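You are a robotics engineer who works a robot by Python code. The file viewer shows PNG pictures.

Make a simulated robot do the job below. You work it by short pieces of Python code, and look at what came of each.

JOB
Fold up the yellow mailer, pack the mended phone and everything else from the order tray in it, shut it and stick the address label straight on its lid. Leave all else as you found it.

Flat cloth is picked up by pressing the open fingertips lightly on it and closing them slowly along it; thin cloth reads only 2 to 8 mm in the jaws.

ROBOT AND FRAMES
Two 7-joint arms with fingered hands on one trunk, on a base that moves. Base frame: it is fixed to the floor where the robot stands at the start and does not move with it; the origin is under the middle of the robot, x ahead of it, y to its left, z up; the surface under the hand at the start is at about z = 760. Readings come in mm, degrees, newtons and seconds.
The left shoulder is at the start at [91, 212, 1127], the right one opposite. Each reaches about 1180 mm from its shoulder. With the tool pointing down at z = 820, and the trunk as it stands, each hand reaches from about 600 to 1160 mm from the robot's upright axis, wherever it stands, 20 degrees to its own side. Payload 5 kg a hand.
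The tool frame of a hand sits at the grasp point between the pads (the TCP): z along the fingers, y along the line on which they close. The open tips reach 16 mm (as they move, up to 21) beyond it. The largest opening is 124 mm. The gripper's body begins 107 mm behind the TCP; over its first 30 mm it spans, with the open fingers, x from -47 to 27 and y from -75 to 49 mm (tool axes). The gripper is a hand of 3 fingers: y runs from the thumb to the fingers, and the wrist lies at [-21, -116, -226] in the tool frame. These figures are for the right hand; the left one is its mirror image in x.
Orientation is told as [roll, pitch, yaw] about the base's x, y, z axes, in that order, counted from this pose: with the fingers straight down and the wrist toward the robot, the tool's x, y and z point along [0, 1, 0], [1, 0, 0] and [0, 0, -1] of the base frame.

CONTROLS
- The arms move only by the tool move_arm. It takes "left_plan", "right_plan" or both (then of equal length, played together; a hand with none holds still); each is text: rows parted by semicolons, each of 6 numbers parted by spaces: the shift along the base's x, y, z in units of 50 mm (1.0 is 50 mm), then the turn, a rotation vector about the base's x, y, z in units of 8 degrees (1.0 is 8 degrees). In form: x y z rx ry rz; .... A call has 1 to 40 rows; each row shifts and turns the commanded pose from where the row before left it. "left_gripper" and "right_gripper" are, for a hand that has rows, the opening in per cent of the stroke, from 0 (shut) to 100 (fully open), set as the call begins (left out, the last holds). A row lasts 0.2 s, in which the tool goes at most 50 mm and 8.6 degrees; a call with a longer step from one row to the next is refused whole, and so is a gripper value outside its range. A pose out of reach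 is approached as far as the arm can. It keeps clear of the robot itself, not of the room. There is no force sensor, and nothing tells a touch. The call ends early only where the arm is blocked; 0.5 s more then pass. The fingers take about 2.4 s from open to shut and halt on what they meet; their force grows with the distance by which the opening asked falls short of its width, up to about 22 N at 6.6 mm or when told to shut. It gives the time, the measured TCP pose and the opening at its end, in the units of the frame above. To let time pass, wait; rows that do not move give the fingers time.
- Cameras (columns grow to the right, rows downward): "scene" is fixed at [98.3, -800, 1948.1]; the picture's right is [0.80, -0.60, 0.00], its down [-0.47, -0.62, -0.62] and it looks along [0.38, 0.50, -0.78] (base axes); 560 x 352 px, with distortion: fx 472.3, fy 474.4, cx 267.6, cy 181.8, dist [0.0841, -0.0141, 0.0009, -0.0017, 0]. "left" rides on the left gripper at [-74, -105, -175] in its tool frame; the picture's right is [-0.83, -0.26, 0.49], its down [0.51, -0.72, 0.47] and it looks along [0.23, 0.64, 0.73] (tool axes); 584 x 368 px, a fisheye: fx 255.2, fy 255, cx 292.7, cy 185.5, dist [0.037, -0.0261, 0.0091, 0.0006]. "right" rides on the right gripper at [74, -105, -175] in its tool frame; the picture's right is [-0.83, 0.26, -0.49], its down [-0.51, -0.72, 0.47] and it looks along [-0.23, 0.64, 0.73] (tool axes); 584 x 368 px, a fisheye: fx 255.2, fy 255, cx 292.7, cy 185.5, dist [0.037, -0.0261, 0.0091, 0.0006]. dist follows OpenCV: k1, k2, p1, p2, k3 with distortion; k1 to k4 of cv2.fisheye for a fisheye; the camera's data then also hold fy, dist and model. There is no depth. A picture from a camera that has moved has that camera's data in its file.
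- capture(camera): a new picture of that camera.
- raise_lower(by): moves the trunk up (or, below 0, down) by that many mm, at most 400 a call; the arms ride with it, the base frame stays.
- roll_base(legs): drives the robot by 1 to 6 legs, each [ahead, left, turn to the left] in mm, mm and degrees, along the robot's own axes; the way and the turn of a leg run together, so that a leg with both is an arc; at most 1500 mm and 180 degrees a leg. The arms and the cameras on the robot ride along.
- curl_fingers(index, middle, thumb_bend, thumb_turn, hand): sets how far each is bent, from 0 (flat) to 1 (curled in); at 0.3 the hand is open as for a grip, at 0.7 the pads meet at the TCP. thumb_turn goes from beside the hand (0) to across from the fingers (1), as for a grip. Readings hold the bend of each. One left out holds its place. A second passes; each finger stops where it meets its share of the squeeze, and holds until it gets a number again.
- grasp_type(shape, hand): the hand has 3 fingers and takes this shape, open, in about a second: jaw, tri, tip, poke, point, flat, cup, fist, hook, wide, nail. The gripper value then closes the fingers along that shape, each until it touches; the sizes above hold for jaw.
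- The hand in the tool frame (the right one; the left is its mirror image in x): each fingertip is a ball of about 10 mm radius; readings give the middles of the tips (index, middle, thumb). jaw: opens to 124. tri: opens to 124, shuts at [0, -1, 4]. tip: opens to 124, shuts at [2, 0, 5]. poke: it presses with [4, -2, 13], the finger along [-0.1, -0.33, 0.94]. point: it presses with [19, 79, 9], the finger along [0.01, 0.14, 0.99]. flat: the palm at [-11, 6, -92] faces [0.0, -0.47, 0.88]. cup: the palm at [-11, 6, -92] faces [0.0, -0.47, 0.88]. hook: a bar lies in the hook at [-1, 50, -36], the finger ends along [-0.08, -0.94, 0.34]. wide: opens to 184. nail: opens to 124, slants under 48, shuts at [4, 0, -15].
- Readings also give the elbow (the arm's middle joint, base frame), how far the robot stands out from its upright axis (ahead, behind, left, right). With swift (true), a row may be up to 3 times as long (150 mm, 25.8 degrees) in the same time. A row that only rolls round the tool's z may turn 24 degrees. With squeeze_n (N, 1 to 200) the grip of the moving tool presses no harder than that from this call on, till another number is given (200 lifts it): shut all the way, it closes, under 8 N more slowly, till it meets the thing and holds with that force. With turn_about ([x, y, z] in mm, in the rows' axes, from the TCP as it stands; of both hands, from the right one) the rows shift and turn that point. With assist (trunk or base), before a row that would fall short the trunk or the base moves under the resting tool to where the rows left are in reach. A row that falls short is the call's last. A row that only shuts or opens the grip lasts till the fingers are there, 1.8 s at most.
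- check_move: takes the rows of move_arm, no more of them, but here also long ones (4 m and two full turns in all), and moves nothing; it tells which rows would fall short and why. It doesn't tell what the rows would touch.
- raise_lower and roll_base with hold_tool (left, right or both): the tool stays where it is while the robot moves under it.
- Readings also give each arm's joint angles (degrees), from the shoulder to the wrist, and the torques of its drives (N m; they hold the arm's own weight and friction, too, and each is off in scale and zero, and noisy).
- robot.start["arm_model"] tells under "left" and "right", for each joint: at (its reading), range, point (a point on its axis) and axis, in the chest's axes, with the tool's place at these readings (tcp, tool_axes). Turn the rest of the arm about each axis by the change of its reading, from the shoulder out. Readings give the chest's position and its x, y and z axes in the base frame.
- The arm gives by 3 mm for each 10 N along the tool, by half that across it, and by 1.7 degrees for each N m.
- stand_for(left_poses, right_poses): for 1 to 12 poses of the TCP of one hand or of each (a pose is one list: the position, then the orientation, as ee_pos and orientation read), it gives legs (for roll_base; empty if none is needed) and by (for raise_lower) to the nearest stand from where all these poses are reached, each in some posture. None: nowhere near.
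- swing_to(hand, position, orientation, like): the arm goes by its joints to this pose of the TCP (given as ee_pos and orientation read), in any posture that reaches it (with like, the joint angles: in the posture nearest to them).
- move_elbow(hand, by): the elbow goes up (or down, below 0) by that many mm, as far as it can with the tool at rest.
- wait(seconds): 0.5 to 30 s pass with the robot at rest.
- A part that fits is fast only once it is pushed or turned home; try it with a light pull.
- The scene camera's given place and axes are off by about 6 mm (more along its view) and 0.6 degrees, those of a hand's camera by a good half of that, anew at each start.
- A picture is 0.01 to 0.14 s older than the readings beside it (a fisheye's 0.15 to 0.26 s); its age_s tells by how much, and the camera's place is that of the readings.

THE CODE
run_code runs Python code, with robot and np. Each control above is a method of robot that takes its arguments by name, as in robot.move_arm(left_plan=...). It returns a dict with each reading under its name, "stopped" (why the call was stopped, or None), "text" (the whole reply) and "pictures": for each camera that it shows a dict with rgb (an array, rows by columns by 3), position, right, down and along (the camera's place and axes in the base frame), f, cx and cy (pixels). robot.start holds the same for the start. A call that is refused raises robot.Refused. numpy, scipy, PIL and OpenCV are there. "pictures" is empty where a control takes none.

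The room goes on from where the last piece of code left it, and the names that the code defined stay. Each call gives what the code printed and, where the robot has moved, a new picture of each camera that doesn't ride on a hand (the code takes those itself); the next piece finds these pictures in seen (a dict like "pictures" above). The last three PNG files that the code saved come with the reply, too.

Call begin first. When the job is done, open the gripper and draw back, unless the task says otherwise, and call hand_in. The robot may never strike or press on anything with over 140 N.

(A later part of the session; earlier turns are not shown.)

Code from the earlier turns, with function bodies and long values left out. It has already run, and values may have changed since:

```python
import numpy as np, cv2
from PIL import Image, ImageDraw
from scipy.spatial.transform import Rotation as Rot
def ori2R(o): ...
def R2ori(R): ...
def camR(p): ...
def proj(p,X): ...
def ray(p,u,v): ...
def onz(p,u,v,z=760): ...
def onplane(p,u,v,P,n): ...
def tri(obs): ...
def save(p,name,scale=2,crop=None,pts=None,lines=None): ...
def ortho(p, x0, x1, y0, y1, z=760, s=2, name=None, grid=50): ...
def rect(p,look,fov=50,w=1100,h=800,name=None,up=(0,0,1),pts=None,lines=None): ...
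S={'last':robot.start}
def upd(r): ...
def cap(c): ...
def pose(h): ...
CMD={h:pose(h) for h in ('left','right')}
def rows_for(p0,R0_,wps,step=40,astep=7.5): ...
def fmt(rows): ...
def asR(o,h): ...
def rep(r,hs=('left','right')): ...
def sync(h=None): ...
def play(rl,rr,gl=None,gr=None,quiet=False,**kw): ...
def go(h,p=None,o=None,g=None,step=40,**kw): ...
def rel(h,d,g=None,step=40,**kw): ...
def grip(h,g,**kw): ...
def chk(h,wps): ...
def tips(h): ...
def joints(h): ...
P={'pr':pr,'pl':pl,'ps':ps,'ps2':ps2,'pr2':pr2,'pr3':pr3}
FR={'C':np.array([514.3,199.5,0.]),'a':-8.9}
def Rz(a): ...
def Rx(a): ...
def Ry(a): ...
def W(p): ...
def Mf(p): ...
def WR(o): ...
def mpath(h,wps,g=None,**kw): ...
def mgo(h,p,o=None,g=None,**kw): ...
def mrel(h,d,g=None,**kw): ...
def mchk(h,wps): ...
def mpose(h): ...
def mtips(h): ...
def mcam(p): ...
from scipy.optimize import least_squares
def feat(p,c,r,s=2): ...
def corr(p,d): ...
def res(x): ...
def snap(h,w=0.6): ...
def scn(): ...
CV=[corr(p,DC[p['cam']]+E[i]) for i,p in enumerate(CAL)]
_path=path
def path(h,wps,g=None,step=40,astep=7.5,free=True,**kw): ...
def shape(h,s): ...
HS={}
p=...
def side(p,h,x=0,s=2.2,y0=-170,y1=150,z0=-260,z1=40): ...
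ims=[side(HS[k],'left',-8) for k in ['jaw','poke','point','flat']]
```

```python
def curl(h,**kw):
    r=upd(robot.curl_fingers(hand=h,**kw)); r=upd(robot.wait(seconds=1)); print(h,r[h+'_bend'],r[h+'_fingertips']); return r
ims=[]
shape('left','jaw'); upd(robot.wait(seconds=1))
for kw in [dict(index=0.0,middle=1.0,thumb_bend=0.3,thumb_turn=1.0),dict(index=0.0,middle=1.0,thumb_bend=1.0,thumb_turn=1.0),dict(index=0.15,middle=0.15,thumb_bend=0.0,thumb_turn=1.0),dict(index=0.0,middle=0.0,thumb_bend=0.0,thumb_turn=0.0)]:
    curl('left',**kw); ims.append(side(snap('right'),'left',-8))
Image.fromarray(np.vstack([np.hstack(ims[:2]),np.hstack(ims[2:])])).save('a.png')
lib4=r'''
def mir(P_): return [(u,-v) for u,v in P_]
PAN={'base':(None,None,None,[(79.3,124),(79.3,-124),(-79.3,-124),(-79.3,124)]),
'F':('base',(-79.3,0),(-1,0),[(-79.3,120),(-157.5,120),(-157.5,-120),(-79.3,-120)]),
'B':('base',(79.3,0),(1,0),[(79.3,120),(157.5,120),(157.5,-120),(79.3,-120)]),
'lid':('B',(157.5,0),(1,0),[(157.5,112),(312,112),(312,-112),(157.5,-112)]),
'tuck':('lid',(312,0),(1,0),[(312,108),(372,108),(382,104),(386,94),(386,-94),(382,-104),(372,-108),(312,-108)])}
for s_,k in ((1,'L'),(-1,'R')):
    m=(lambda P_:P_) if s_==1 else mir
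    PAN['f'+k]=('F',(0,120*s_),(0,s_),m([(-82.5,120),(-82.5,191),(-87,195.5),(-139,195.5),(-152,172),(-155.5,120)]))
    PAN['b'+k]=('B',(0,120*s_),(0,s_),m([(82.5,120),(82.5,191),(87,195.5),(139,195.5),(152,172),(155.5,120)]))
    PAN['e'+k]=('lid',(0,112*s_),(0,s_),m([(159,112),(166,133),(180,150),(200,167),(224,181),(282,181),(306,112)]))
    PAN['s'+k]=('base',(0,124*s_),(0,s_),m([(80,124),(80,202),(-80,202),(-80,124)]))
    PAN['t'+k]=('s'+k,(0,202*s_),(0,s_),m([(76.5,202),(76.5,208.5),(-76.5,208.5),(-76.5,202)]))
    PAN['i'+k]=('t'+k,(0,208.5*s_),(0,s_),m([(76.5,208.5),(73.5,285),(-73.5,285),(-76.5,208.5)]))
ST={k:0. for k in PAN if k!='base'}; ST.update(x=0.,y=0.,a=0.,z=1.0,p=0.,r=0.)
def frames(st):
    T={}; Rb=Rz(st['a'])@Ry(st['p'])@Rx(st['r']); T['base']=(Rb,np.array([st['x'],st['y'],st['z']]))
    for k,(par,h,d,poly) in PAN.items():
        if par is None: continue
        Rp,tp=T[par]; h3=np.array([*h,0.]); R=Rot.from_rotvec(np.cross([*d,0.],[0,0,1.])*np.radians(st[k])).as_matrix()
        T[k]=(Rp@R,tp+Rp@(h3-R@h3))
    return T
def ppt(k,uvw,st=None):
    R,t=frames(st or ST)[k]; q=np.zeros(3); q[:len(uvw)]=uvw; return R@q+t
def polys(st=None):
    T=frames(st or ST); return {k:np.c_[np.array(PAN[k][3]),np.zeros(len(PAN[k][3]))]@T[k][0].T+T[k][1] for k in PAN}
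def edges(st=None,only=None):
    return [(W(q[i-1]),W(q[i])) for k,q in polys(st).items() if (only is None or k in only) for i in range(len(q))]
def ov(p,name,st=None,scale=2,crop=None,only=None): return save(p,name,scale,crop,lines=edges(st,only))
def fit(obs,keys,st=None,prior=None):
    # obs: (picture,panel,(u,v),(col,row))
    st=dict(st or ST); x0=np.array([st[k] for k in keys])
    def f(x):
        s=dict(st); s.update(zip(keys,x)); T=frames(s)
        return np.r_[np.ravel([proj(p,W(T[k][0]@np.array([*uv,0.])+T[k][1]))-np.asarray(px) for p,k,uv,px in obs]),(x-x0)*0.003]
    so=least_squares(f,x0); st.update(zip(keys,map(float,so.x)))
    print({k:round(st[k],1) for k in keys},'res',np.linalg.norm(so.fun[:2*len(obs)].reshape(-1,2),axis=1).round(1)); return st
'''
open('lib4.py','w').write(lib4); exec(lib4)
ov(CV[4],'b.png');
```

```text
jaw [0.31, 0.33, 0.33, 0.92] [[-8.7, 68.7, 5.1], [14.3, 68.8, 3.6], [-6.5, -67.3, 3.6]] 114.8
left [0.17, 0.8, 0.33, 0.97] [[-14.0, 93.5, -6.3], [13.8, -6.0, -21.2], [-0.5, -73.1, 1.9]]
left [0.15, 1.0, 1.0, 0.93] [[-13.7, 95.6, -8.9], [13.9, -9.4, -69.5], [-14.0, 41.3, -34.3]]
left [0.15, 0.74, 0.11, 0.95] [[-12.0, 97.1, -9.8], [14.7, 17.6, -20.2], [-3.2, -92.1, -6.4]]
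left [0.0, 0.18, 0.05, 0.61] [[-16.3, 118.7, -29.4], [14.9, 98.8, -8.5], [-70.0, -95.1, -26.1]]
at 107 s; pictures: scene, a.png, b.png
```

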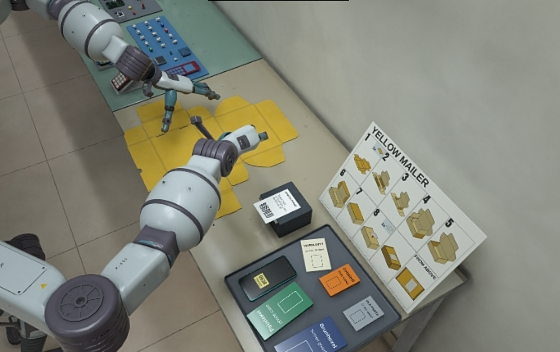

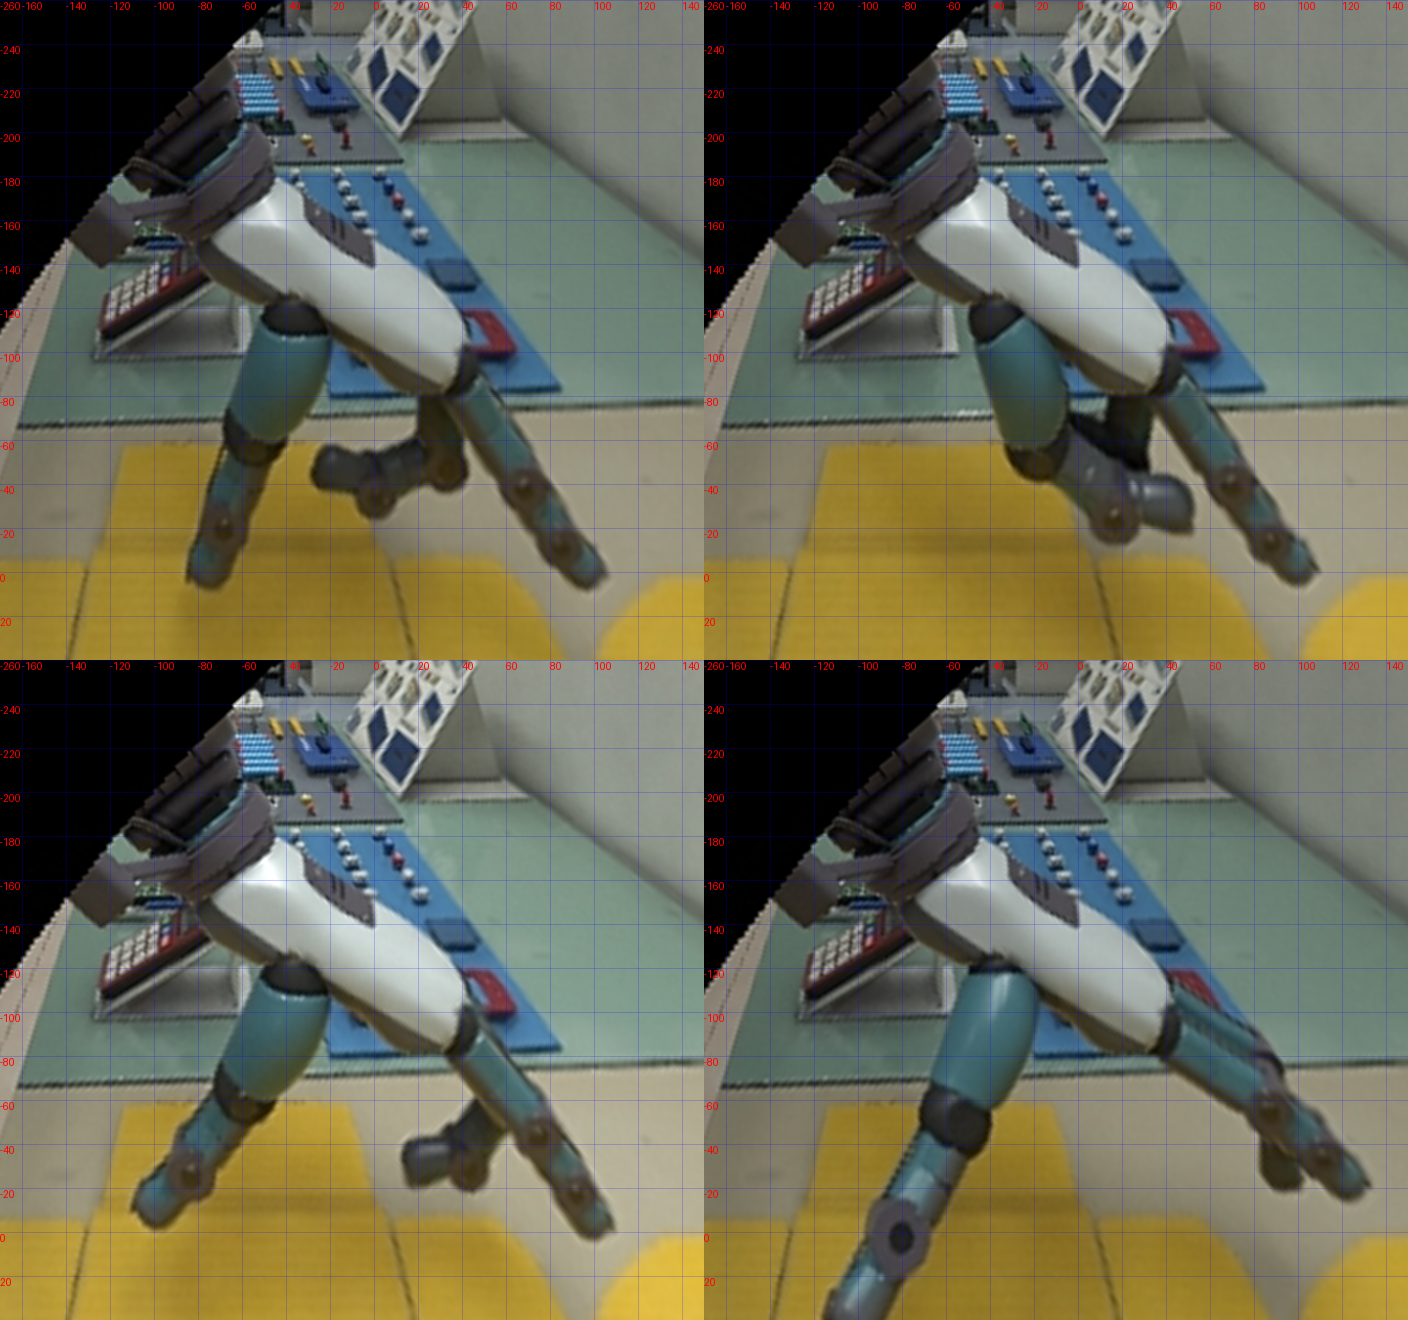

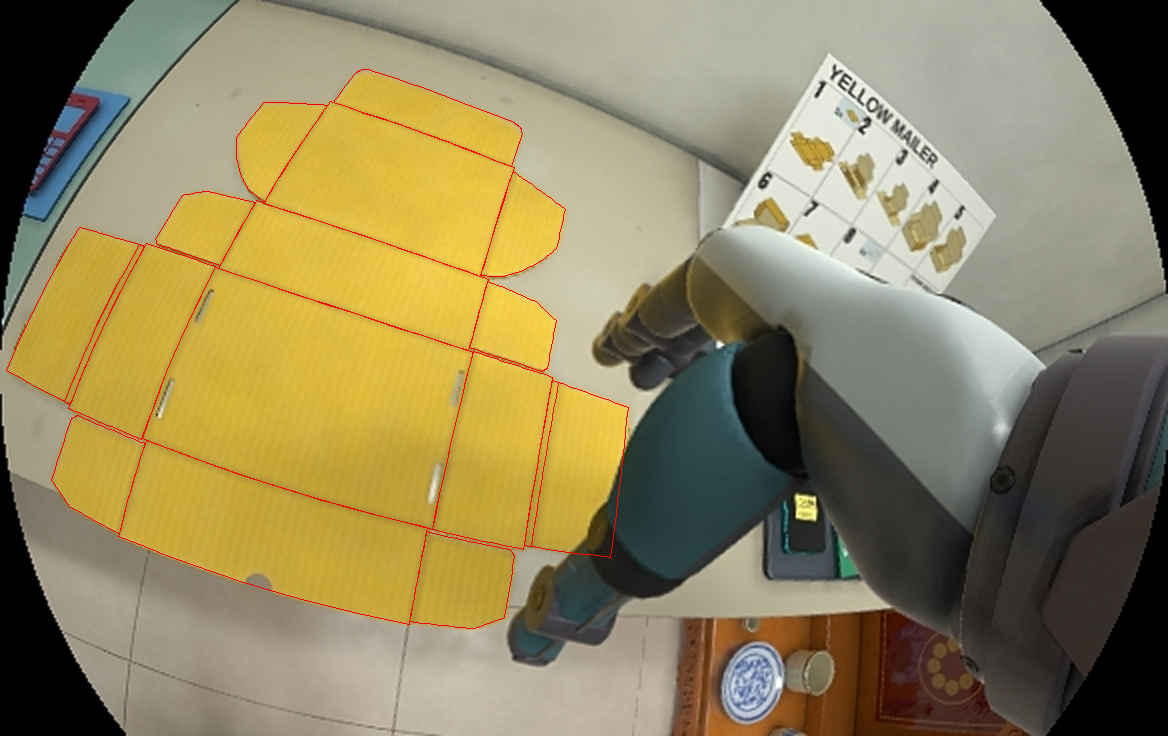

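```python
def wait(s=0.6): return upd(robot.wait(seconds=s))
def settle(h,n=6):
    prev=None
    for i in range(n):
        r=wait(0.6); t=np.array(r[h+'_fingertips'])
        if prev is not None and abs(t-prev).max()<0.6: break
        prev=t
    print(h,r[h+'_bend'],r[h+'_fingertips'],r[h+'_finger_gap'])
def fine(h,p,o=None,tol=0.7):
    for i in range(3):
        wait(0.5)
        if np.linalg.norm(pose(h)[0]-W(p))<tol: break
        mgo(h,p,o,quiet=True)
mgo('left',[40,130,110],[0,0,0])
shape('left','jaw'); settle('left')
mgo('right',[-120,-250,190],[0,-10,0])
mchk('left',[([10,30,100],[0,0,-45]),([0,0,60],[0,0,-85]),([0,0,16],None)])
mpath('left',[([10,30,100],[0,0,-45]),([0,0,60],[0,0,-85])]); joints('left')
mgo('left',[0,0,26],[0,0,-85],step=15); fine('left',[0,0,26],[0,0,-85]); print(mpose('left'),mtips('left'))
```

```text
t=108.1 stop=None | l [572.6, 316.5, 868.9] [0.1, 0.2, -9.2] gap 208.2
jaw [0.31, 0.3, 0.34, 0.96] [[-9.0, 71.0, 3.3], [16.2, 72.3, 4.6], [-3.3, -73.0, 1.7]] 116.8
left [0.31, 0.3, 0.28, 0.98] [[-9.0, 71.0, 3.3], [16.2, 72.3, 4.6], [0.2, -73.4, 2.2]] 117.3
t=112.1 stop=None | r [353.8, -33.5, 949.3] [0.3, -10.2, -9.7] gap 122.8
  err right [ 0.7 -2.7 -0.2]
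every row is in reach
left fingertips at the last pose, as now bent (base frame): [[498.0, 126.0, 770.0], [522.0, 123.0, 769.0], [517.0, 269.0, 773.0]]
t=115.6 stop=None | l [512.0, 196.0, 817.9] [-0.1, -0.1, -94.5] gap 117.3
left [123.9, 39.0, -99.9, 98.6, 109.1, -47.8, -35.1] elbow [355.2, 700.9, 1120.0]
t=116.7 stop=None | l [512.6, 195.6, 786.5] [-0.1, 0.0, -94.5] gap 117.3
(array([-0.6,  0.5, 27.5]), array([  0.1,   0.3, -84.9])) [[ -3.3 -71.   23.8]
 [ 21.9 -70.   22.5]
 [ -7.   73.6  25.7]]
at 120 s; pictures: scene
```

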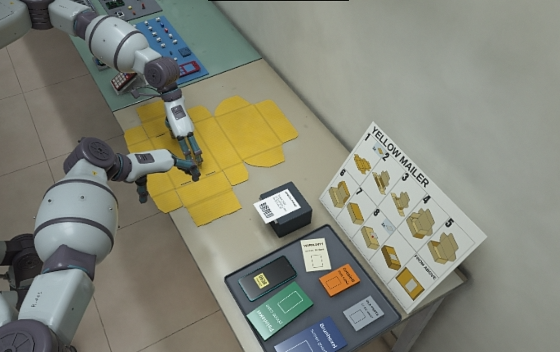

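```python
def blend(h,k=0.35):
    p,R=pose(h); c,Rc=CMD[h]
    if np.linalg.norm(p-c)>6: k=1
    rv=Rot.from_matrix(R@Rc.T).as_rotvec()
    CMD[h]=(c+k*(p-c),Rot.from_rotvec(rv*(k if np.linalg.norm(rv)<0.03 else 1)).as_matrix()@Rc)
def path(h,wps,g=None,step=40,astep=7.5,free=True,**kw):
    r=_path(h,wps,g,step,astep,**kw)
    if free: blend(h)
    return r
for i in range(16):
    r=mrel('left',[0,0,-1],free=False,quiet=True)
    print(Mf(CMD['left'][0]).round(1),mpose('left')[0],mpose('left')[1],r['left_fingertips'],r['left_joint torques'])
    if i>=11 and (pose('left')[0]-CMD['left'][0])[2]>3: break
```

```text
[ 0.  0. 25.] [ 0.6  0.2 24.9] [  0.1   0.3 -85. ] [[-9.0, 71.0, 3.3], [16.2, 72.3, 4.6], [0.2, -73.4, 2.2]] [43.27, -1.48, 18.15, -1.57, 0.34, 0.6, 0.79]
[ 0.  0. 24.] [ 0.1  0.6 24.6] [  0.1   0.3 -85. ] [[-9.0, 71.0, 3.3], [16.2, 72.3, 4.6], [0.2, -73.4, 2.2]] [43.83, -1.46, 17.96, -1.09, 0.41, 0.58, 0.8]
[ 0.  0. 23.] [ 0.5 -0.2 23.1] [  0.1   0.3 -85. ] [[-9.0, 71.0, 3.3], [16.2, 72.3, 4.6], [0.2, -73.4, 2.2]] [44.01, -1.52, 18.09, -1.15, 0.4, 0.6, 0.74]
[ 0.  0. 22.] [-0.1 -0.4 21.5] [  0.1   0.3 -85. ] [[-9.0, 71.0, 3.3], [16.2, 72.3, 4.6], [0.2, -73.4, 2.2]] [44.32, -1.14, 17.94, -0.84, 0.45, 0.58, 0.83]
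[ 0.  0. 21.] [ 0.7  0.4 20.8] [  0.1   0.3 -85. ] [[-9.0, 71.0, 3.3], [16.2, 72.3, 4.6], [0.2, -73.4, 2.2]] [43.72, -0.97, 18.36, -1.02, 0.52, 0.51, 0.77]
[ 0.  0. 20.] [ 0.5 -1.1 19.9] [  0.1   0.3 -85. ] [[-9.0, 71.0, 3.3], [16.2, 72.3, 4.6], [0.2, -73.4, 2.2]] [44.51, -1.14, 18.04, -0.96, 0.41, 0.58, 0.82]
[ 0.  0. 19.] [ 0.5 -1.3 19.6] [  0.2   0.3 -85. ] [[-9.0, 71.0, 3.3], [16.2, 72.3, 4.6], [0.2, -73.4, 2.2]] [43.08, -0.23, 17.45, -0.77, 0.45, 0.41, 0.79]
  err left [-0.8 -0.5  1.9]
[ 0.  0. 18.] [-0.7 -0.6 19.9] [  0.2   0.  -85. ] [[-9.0, 71.0, 3.3], [16.2, 72.3, 4.6], [0.2, -73.4, 2.2]] [41.85, -1.41, 16.81, -0.48, 0.37, 0.15, 0.74]
[ 0.  0. 17.] [ 0.1  0.7 17.7] [  0.4  -0.3 -85. ] [[-9.0, 71.0, 3.3], [16.8, 73.2, 5.0], [0.2, -73.4, 2.2]] [40.61, -1.12, 15.77, -1.02, 0.23, -0.12, 0.73]
  err left [-0.2 -1.3  1.6]
[ 0.  0. 16.] [-0.  -1.3 17.6] [  0.3  -0.3 -84.9] [[-9.0, 71.0, 3.3], [16.0, 71.6, 4.1], [0.2, -73.4, 2.2]] [40.17, -0.69, 14.93, -1.13, 0.07, -0.22, 0.74]
  err left [ 0.2 -1.2  2.5]
[ 0.  0. 15.] [ 0.4 -1.2 17.5] [  0.4  -0.5 -84.8] [[-9.0, 71.0, 3.3], [15.1, 72.3, 5.5], [0.2, -73.4, 2.2]] [39.58, -0.8, 14.46, -1.12, 0.12, -0.41, 0.74]
  err left [ 0.2 -1.2  3.2]
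[ 0.  0. 14.] [ 0.4 -1.2 17.2] [  0.4  -0.8 -84.9] [[-9.0, 71.0, 3.3], [15.1, 72.3, 5.5], [0.2, -73.4, 2.2]] [38.26, -1.3, 13.49, -1.27, -0.16, -0.63, 0.77]
at 128 s; pictures: scene
```

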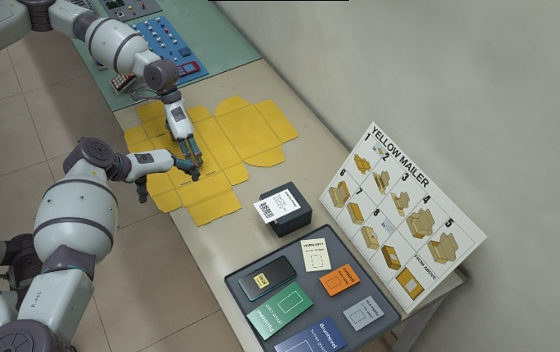

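```python
AM=robot.start['arm_model']
def kin(h,r=None):
    r=r or S['last']; m=AM[h]; q=np.radians(np.array(r[h+'_joint angles'])-m['at'])
    R=np.eye(3);t=np.zeros(3);ax=[];pt=[]
    for a,p,d in zip(m['axis'],m['point'],q):
        a=np.array(a);p=np.array(p); ax.append(R@a); pt.append(R@p+t)
        Ri=Rot.from_rotvec(a/np.linalg.norm(a)*d).as_matrix(); t=t+R@(p-Ri@p); R=R@Ri
    Cx=np.array(r['chest axes']).T; c=np.array(r['chest position'])
    return np.array(ax)@Cx.T, np.array(pt)@Cx.T+c, Cx@(R@np.array(m['tcp'])+t)+c
def tq(h): return np.array(S['last'][h+'_joint torques'])
def force(h,t0,at=None):
    ax,pt,tcp=kin(h); at=tips(h)[0] if at is None else at
    J=np.cross(ax,(at-pt)/1000); w=1/np.array([.5,.5,.3,.3,.08,.06,.04])
    F=np.linalg.lstsq(J*w[:,None],-(tq(h)-t0)*w,rcond=None)[0]
    return (F@Rz(FR['a'])).round(1)
print(kin('left')[2],pose('left')[0])
print(force('left',np.array([44.1,-1.2,18.1,-1.0,.43,.58,.8]),tips('left')[:2].mean(0)))
TIP={}
def finger(h,idx=0.1):
    shape(h,'point'); settle(h); upd(robot.curl_fingers(hand=h,index=idx)); settle(h); TIP[h]=np.array(S['last'][h+'_fingertips'][0])
def trows(h,wps,step=20,astep=6,off=None):
    off=TIP[h] if off is None else np.asarray(off,float)
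    p,R=CMD[h]; t=p+R@off; out=[]
    for q,o in wps:
        t1=t if q is None else W(q); R1=R if o is None else WR(o)
        rv=Rot.from_matrix(R1@R.T).as_rotvec(degrees=True)
        n=max(1,int(np.ceil(max(np.linalg.norm(t1-t)/step,np.linalg.norm(rv)/astep))))
        for k in range(1,n+1):
            Rk=Rot.from_rotvec(rv*k/n,degrees=True).as_matrix()@R
            out.append((t+(t1-t)*k/n-Rk@off,Rk))
        t,R=t1,R1
    return out
def tpath(h,wps,g=None,step=30,astep=6,off=None,quiet=False,**kw):
    r=path(h,trows(h,wps,step,astep,off),g,step=48,astep=8.2,quiet=True,**kw)
    if not quiet:
        p,R=pose(h); print('t=%.0f'%r['clock'],h,'tip',Mf(p+R@(TIP[h] if off is None else np.asarray(off,float))).round(1),mpose(h)[1],r['stopped'] or '')
    return r
def tgo(h,p,o=None,**kw): return tpath(h,[(p,o)],**kw)
def tchk(h,wps,off=None):
    t=robot.check_move(**{h+'_plan':fmt(rows_for(*CMD[h],trows(h,wps,150,25,off),400,45))})['text']
    print(t.split('\n'+h+' fingertips')[0]); return t.startswith('every')
finger('right')
tchk('right',[([-200,-100,100],[0,-25,0]),([-200,-70,-18],[0,-30,0]),([-152,-70,-18],None),([-152,-70,30],None),([-60,-70,55],[0,-10,0])])
```

```text
[512.17266461 195.47788962 778.1260304 ] [512.9 194.8 776.7]
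[0.6 0.3 7.8]
point [0.28, 0.96, 0.05, 0.39] [[17.3, 75.9, 0.7], [-14.7, -9.1, -63.7], [30.9, 44.8, -26.0]] 0.1
right [0.28, 1.0, 1.0, 0.87] [[18.8, 77.9, -0.9], [-13.8, -9.4, -68.9], [22.6, 36.6, -32.5]] 0.1
right [0.09, 1.0, 1.0, 0.87] [[13.7, 105.7, -16.2], [-13.8, -9.4, -68.9], [22.6, 36.6, -32.5]] 56.0
right hand would fall short: row 1, 2, 3, 4, 5, 6 (row 1: joint 4 at its end (1 is at the shoulder); short by 123.0 mm and 7.0 degrees; another posture of the arm reaches the last pose; with assist the robot looks for a place from which the rows are in reach)
at 136 s; pictures: scene
```

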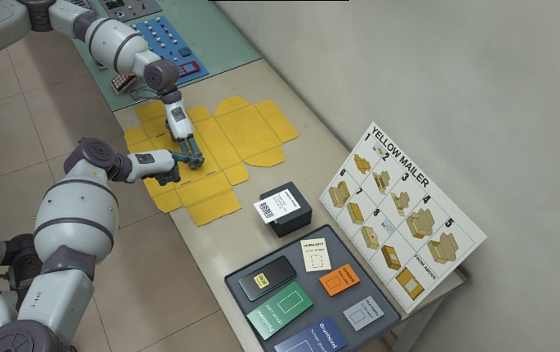

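```python
a=np.array(ortho(P['t2'],-2200,600,-1200,1800,z=0,s=.25,grid=200)); b=np.array(ortho(P['m3'],-2200,600,-1200,1800,z=0,s=.25,grid=200))
Image.fromarray(np.hstack([a,b])).save('a.png')
print(S['last']['stands out'],S['last']['chest position'],Mf(S['last']['chest position']),S['last']['trunk travel left (down, up)'])
```

```text
[801.0, 290.0, 569.0, 738.0] [-131.7, 289.9, 1143.0] [-651.09960259  -13.7502661   383.5       ] [-318.0, 245.0]
at 136 s; pictures: a.png
```

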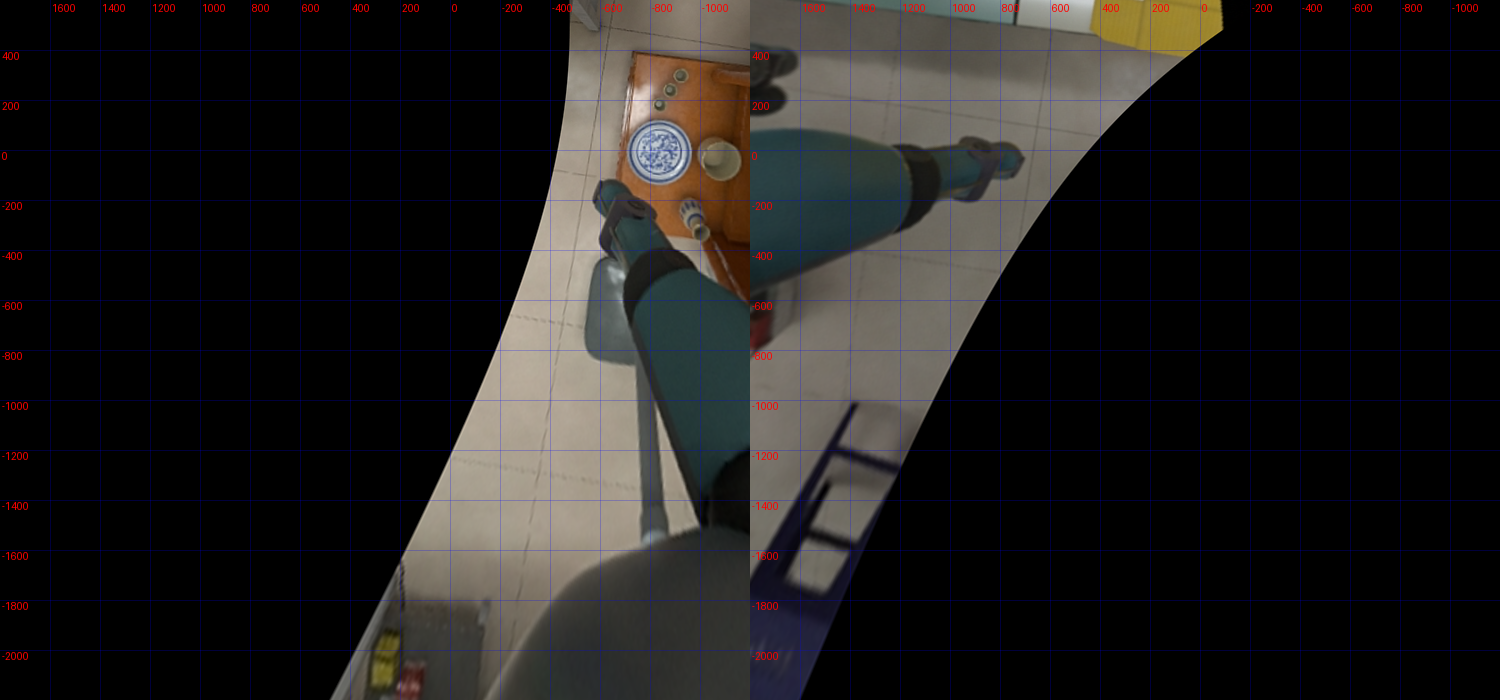

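```python
mgo('left',[0,0,45],None)
def roll(legs,**kw):
    r=upd(robot.roll_base(legs=legs,**kw)); wait(1); sync(); print(r['stopped'],r['robot x, y, heading'],mpose('left'),mpose('right')); return r
roll([[-230,0,0]],hold_tool='both'); joints('left'); joints('right')
tchk('right',[([-200,-100,100],[0,-25,0]),([-200,-70,-18],[0,-30,0]),([-152,-70,-18],None),([-152,-70,30],None),([-60,-70,55],[0,-10,0])])
```

```text
t=139.2 stop=None | l [513.2, 195.2, 803.5] [0.2, 0.1, -94.5] gap 116.3
None [-428.3, 336.4, -9.1] (array([ 0.9,  1.1, 44.5]), array([  0.2,   0.2, -84.9])) (array([-117.5, -250.3,  189.8]), array([  0.3, -10. ,  -0. ]))
left [117.8, 14.8, -90.7, 42.5, 121.0, -66.1, -66.5] elbow [171.0, 541.3, 1077.1]
right [-38.2, 125.0, 70.1, 109.3, 54.4, -57.3, 68.7] elbow [-142.4, -300.0, 1207.9]
every row is in reach
at 146 s; pictures: scene
```

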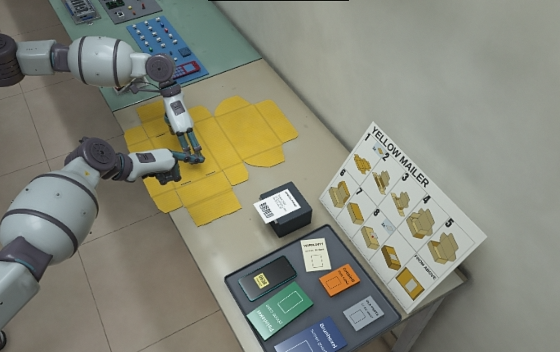

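```python
def press(h,F=5,maxd=12,st=1.0,at=None,d=(0,0,-1)):
    # step along d until the estimated force exceeds F
    d=np.asarray(d,float)
    mrel(h,d*st,free=False,quiet=True); t0=tq(h); mrel(h,d*st,free=False,quiet=True); t0=(t0+tq(h))/2
    for i in range(int(maxd/st)):
        mrel(h,d*st,free=False,quiet=True); f=force(h,t0,None if at is None else at())
        if -f@d>F: break
    print('press',h,'steps',i+1,'f',f,'cmd',Mf(CMD[h][0]).round(1),'tips',mtips(h).tolist()); S['t0'+h]=t0
    return f
mgo('left',[0,0,24],[0,0,-85],step=15); press('left',6,at=lambda:tips('left')[:2].mean(0))
tpath('right',[([-200,-100,100],[0,-25,0]),([-200,-70,-18],[0,-30,0]),([-175,-70,-18],None)])
p=snap('right'); ov(p,'a.png'); joints('right')
```

```text
t=149.2 stop=None | l [513.8, 195.3, 782.2] [0.2, 0.1, -94.4] gap 116.3
  err left [ 0.1 -0.8  2.2]
  err left [-0.1 -0.9  2.5]
  err left [ 0.4 -1.1  4.2]
  err left [ 0.5 -1.1  5.1]
press left steps 8 f [0.8 2.2 6.8] cmd [ 0.4 -0.2 13.5] tips [[-1.4, -72.7, 15.7], [22.4, -71.6, 14.5], [-5.4, 72.0, 15.9]]
t=158 right tip [-173.7  -69.2  -18.3] [ -0.2 -29.7  -0.1] 
right [-64.3, 144.2, 53.9, 121.0, -7.0, -83.9, 119.7] elbow [-19.9, -202.8, 1047.4]
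at 159 s; pictures: scene, a.png
```

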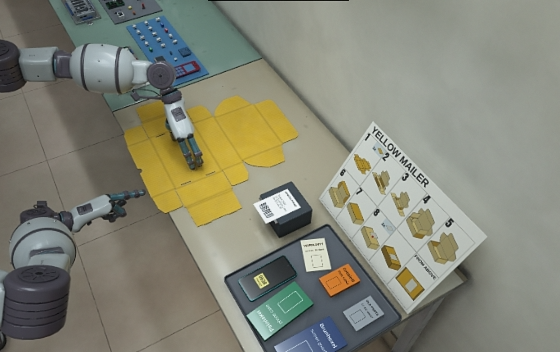

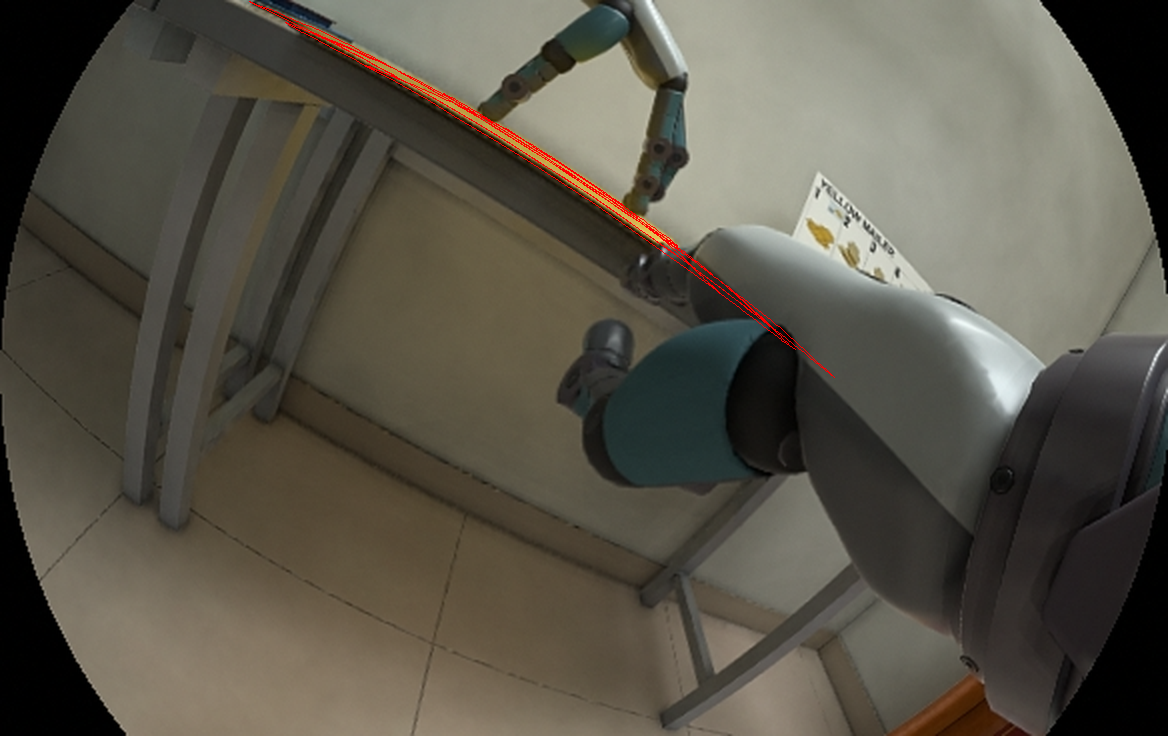

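```python
def arcF(th,rho,v,h=(-79.3,2.0),r=11):
    t=np.radians(th); return [h[0]-rho*np.cos(t)-r*np.sin(t),v,h[1]+rho*np.sin(t)-r*np.cos(t)]
tgo('right',[-151,-70,-17],step=10); tgo('right',[-151,-70,-13],free=False); t0=tq('right')
for th,rho,pit in [(5,72,-30),(15,70,-30),(30,64,-26),(45,60,-22)]:
    tgo('right',arcF(th,rho,-70),[0,pit,0],step=8,free=False); print(th,force('right',t0),tq('right'))
p=snap('right'); s=dict(ST,F=45); ov(p,'a.png',s)
```

```text
err right [-0.6 -2.4 -0.1]
t=162 right tip [-151.   -72.5  -17.3] [ -0.2 -29.8  -0.1] 
t=163 right tip [-151.5  -70.5  -12.1] [ -0.1 -29.8  -0.1] 
t=164 right tip [-153.   -68.9   -1.8] [  0.1 -30.3  -0.2] 
5 [-1.6 -0.4 -1.9] [33.46  0.66 16.94  4.49 -1.9  -1.52  0.4 ]
t=164 right tip [-150.4  -69.3   10.5] [ -0.1 -30.1   0. ] 
15 [-1.8  0.3 -2.3] [33.58 -0.08 16.51  3.92 -2.02 -1.76  0.46]
  err right [-2.1  0.3 -0.2]
t=166 right tip [-142.6  -70.    24.5] [ -0.3 -26.2   0. ] 
30 [-3.5  1.5 -3. ] [ 3.484e+01  3.000e-02  1.736e+01  2.600e+00 -2.090e+00 -2.320e+00
  5.400e-01]
  err right [-2.4  0.1 -0.3]
t=167 right tip [-132.2  -70.2   36.9] [  0.3 -22.3   0.1] 
45 [-6.7  0.2 -2.1] [35.52  0.23 18.33  1.37 -2.27 -2.08  0.53]
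at 168 s; pictures: scene, a.png
```

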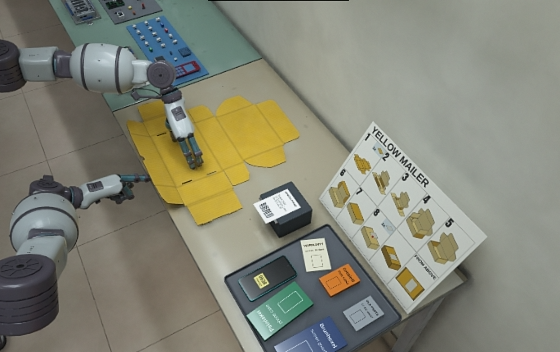

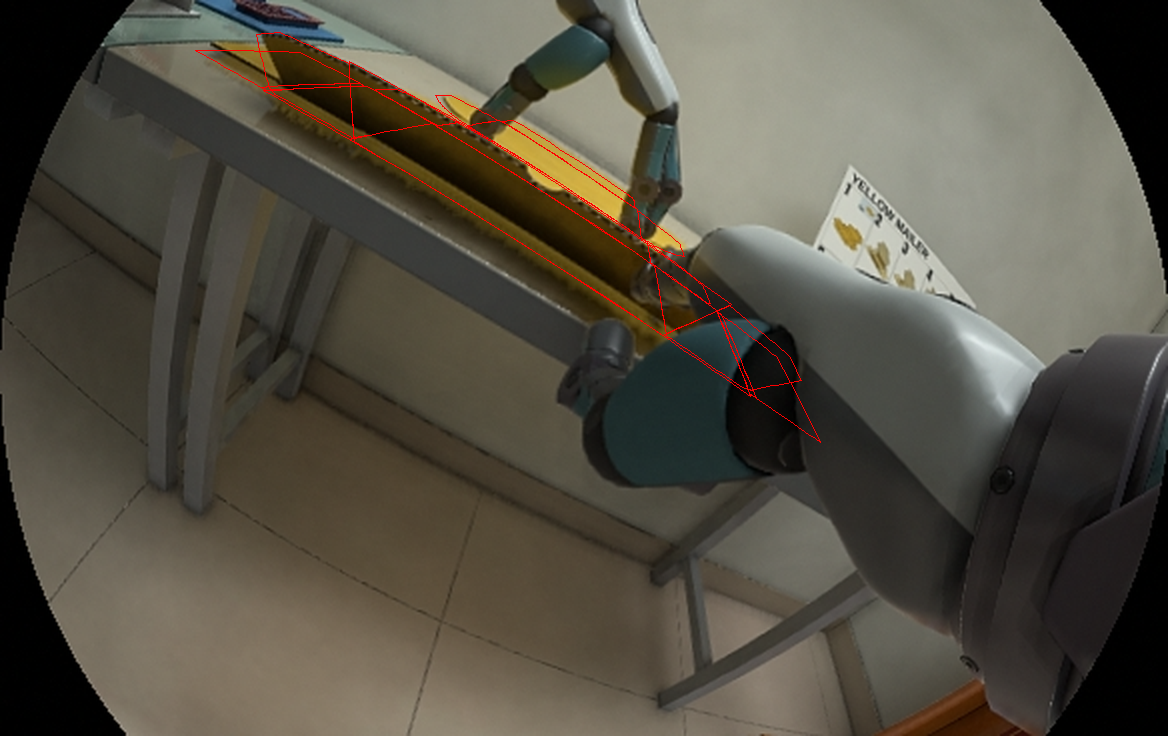

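```python
save(p,'a.png',4,crop=(60,0,400,200)); q=snap('left',0); ov(q,'b.png',s); print(mpose('left'),mtips('left'),force('left',S['t0left'],tips('left')[:2].mean(0)))
ov(scn(),'c.png',s,5,crop=(100,70,320,240));
```

```text
(array([ 1. , -1.3, 20.9]), array([  0.3,  -0.8, -84.5])) [[ -1.2 -72.8  18.5]
 [ 23.1 -72.5  17.7]
 [ -7.3  66.7  16.3]] [ 2.8  1.7 10.5]
at 170 s; pictures: a.png, b.png, c.png
```

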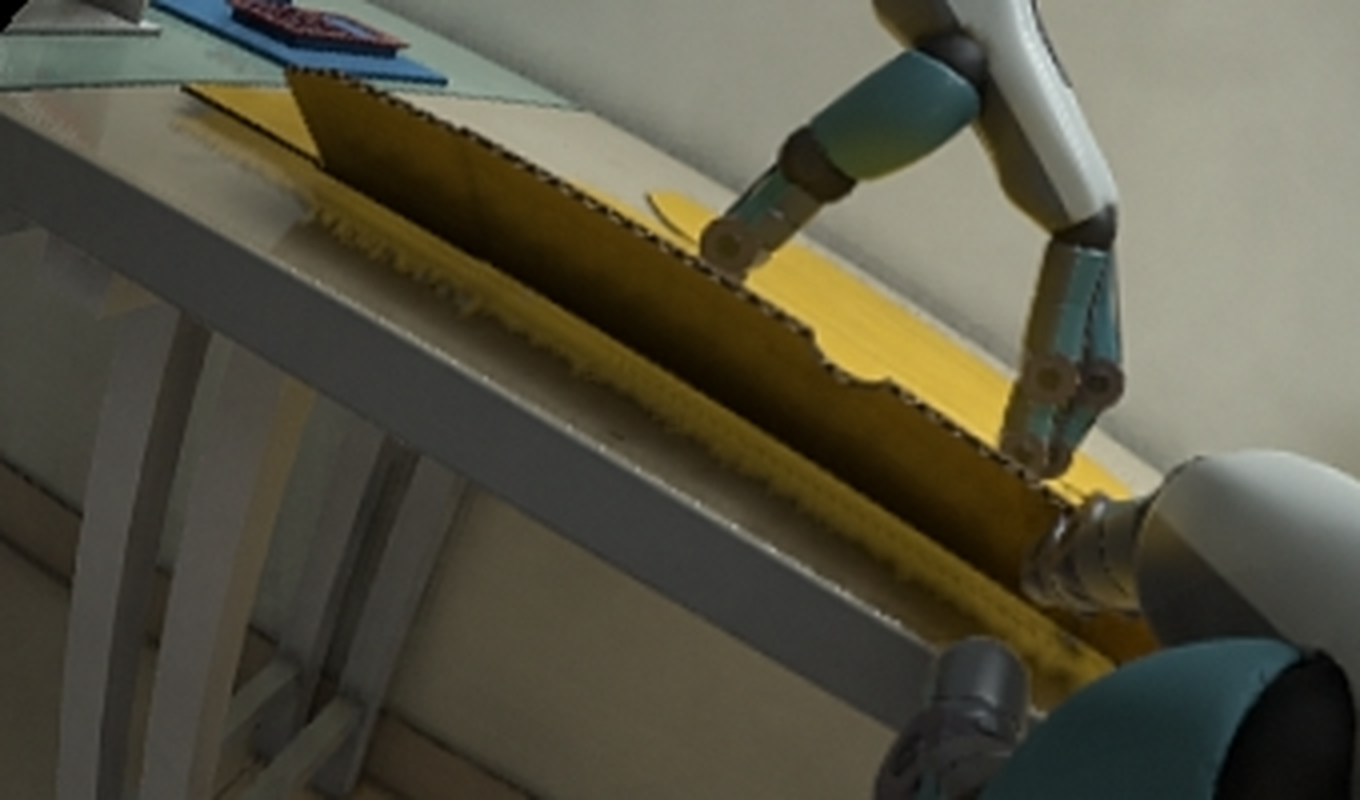

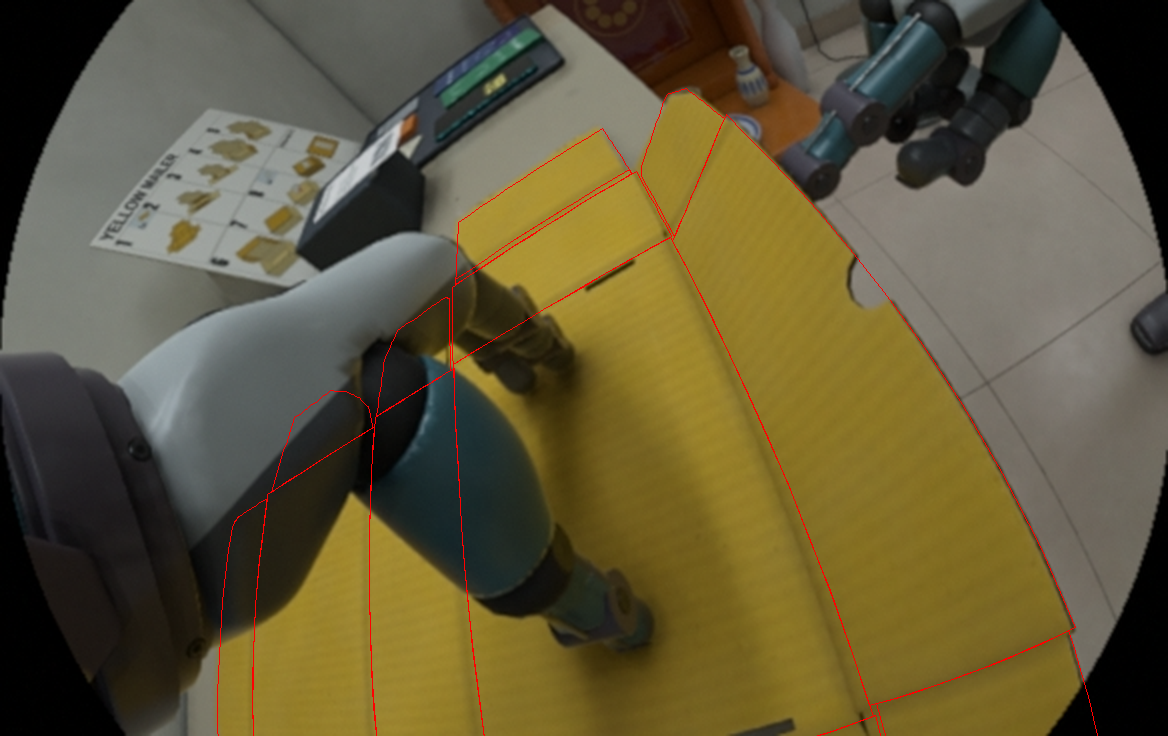

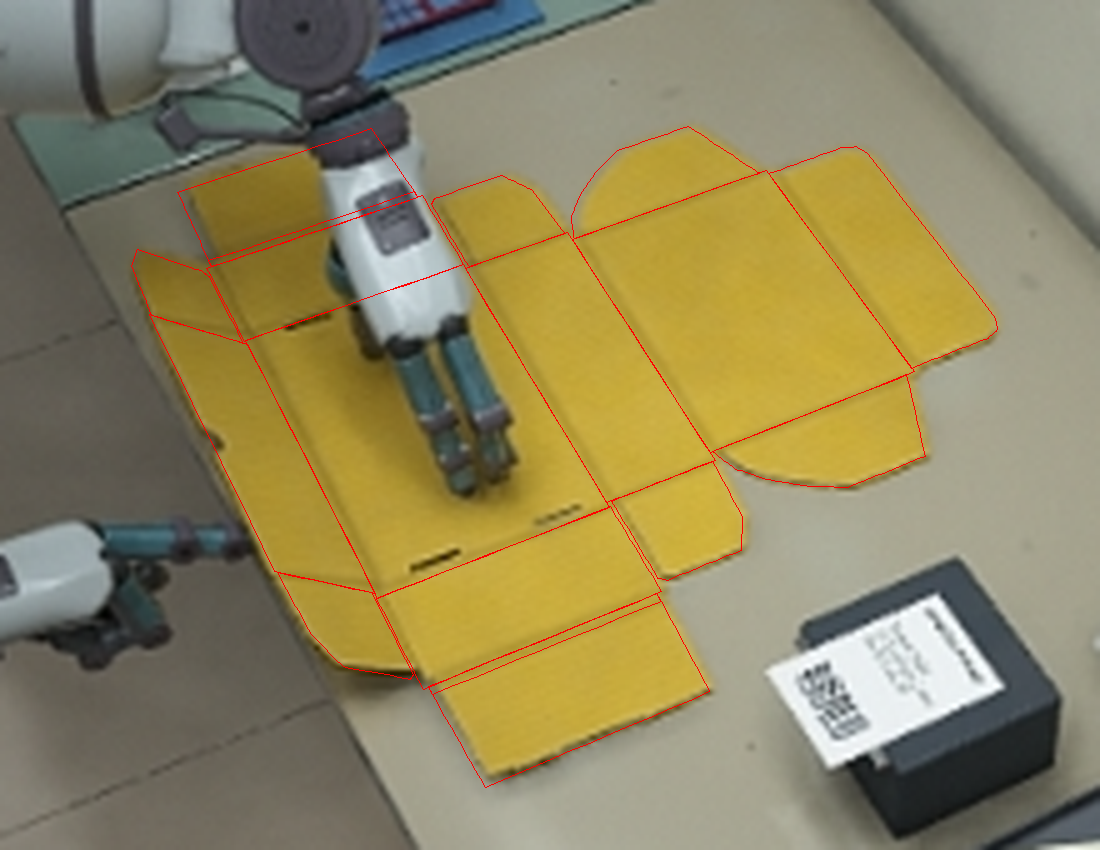

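```python
mrel('left',[0,0,-3],free=False); print(force('left',S['t0left'],tips('left')[:2].mean(0)),mtips('left'))
for th,rho,pit in [(60,60,-18),(75,60,-14),(90,60,-10),(100,60,-10)]:
    tgo('right',arcF(th,rho,-70,h=(-77,2)),[0,pit,0],step=8,free=False); print(th,force('right',t0),force('left',S['t0left'],tips('left')[:2].mean(0)))
q=snap('left'); ov(q,'a.png',dict(ST,F=100,x=2))
tgo('right',[-180,-70,70],step=10,free=False)
q=snap('left',2); save(q,'b.png'); 
```

```text
t=172.4 stop=None | l [514.0, 194.0, 777.1] [0.4, -1.0, -94.5] gap 114.2
  err left [ 0.9 -1.8  7.1]
[ 1.8  1.8 12.5] [[ -1.2 -73.3  15.5]
 [ 23.5 -72.1  13.9]
 [ -5.1  62.7  12.8]]
  err right [-0.7  2.5 -1.1]
t=174 right tip [-117.7  -67.    47.3] [ -0.1 -18.    0.4] 
60 [-6.2  0.9 -1.5] [ 1.7  1.2 12.1]
  err right [-1.9  1.2 -0.3]
t=174 right tip [-105.2  -69.8   57. ] [  0.1 -14.1  -0.4] 
75 [-10.8  -5.8   0.9] [ 2.1  2.1 11.7]
  err right [-1.5  0.6  1.8]
t=175 right tip [-89.7 -70.3  64.4] [  0.4 -10.3  -0.3] 
90 [-10.5  -5.8   4.2] [ 3.   1.9 11.2]
  err right [-2.   0.7  2.6]
t=176 right tip [-79.8 -69.4  66.4] [  0.2 -10.4   0.2] 
100 [-9.8 -2.1  2.5] [ 3.4  0.8 11.6]
  err right [-1.1 -3.6  1.7]
t=180 right tip [-180.7  -73.9   72.2] [  0.  -10.3  -0.1]
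at 182 s; pictures: scene, a.png, b.png
```

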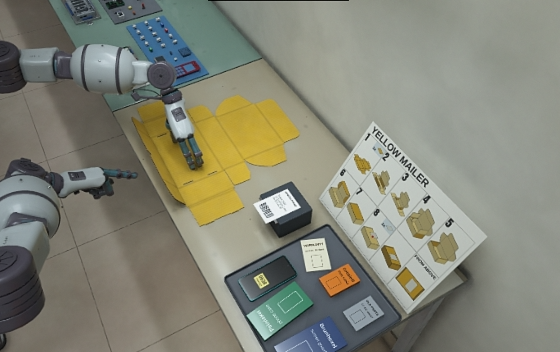

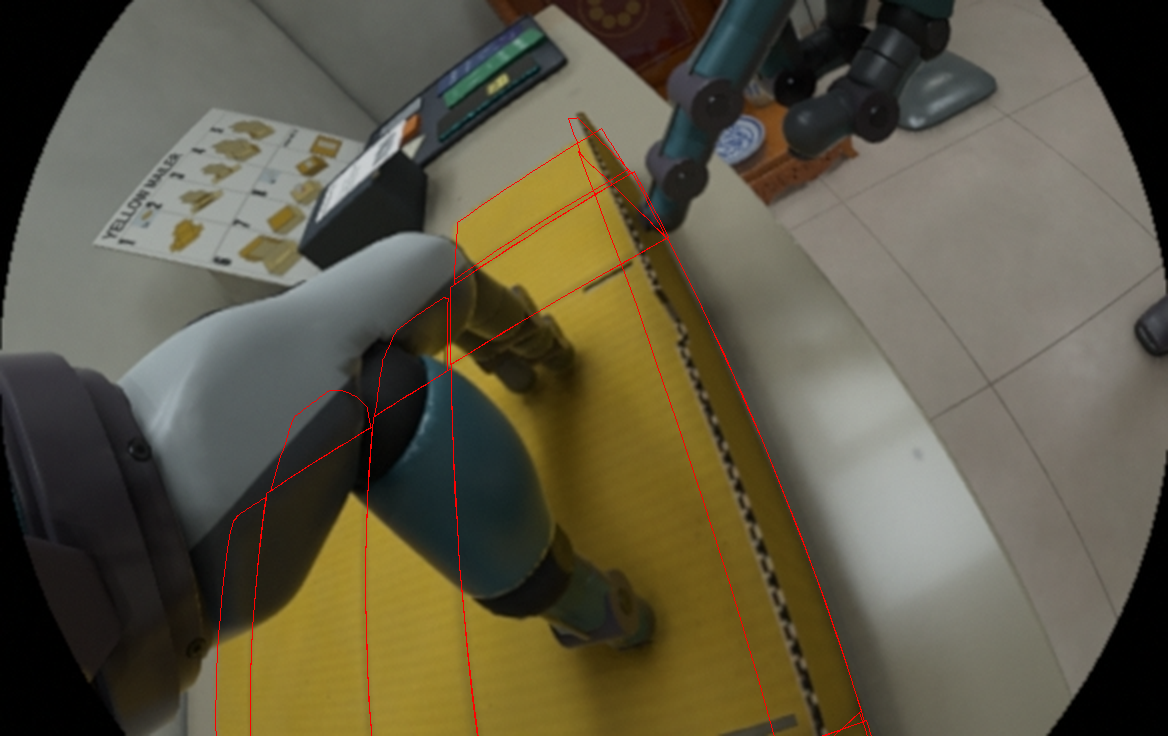

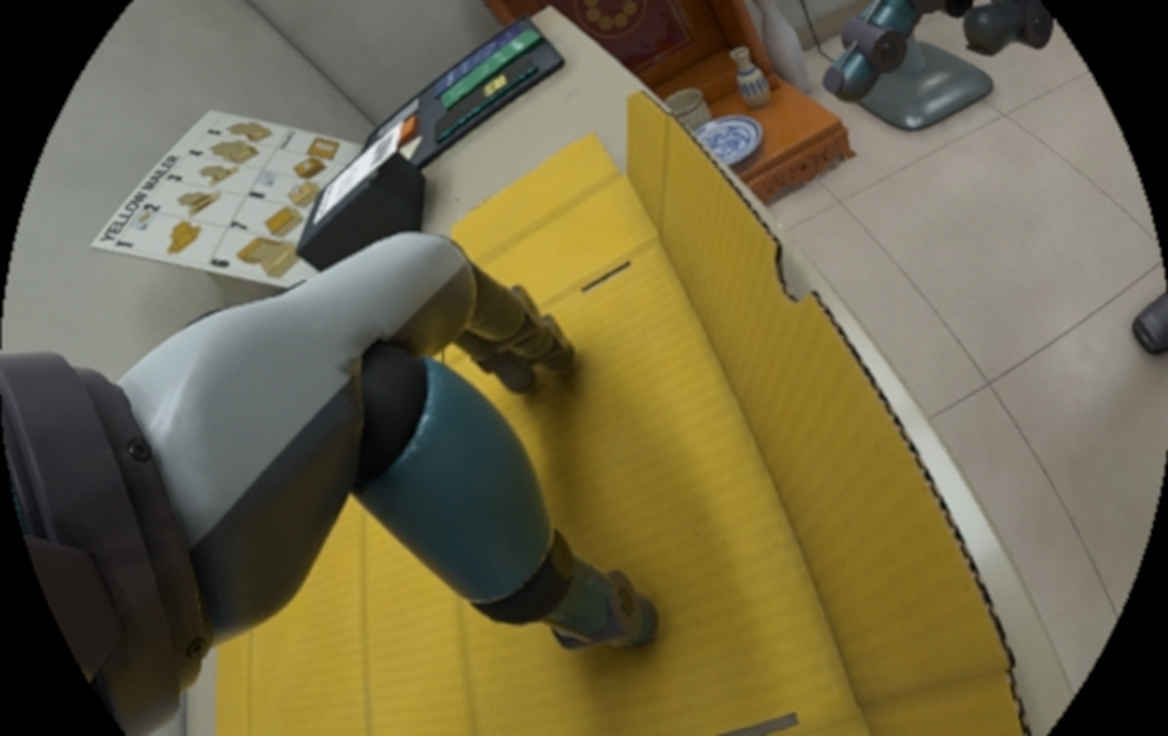

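```python
def px(u,v,s=2,o=(0,0)): return ((u+.5)/s-.5+o[0],(v+.5)/s-.5+o[1])
ST=fit([(q,'F',(-157.5,10.5),px(810,292)),(q,'F',(-157.5,-10.5),px(778,245)),(q,'F',(-157.5,120),px(1010,668)),(q,'base',(-26,-117),px(583,290)),(q,'base',(-58,-117),px(629,264)),(q,'base',(-58,117),px(797,720)),(q,'iR',(-73.5,-285),px(595,134)),(q,'iR',(73.5,-285),px(453,228))],['x','y','a','F'],dict(ST,F=70))
ov(q,'a.png'); ov(scn(),'c.png',None,4,crop=(100,70,320,240));
```

```text
{'x': 6.2, 'y': -1.4, 'a': 0.5, 'F': 61.9} res [0.1 1.5 0.8 1.7 1.6 0.9 1.  0.4]
at 182 s; pictures: a.png, c.png
```

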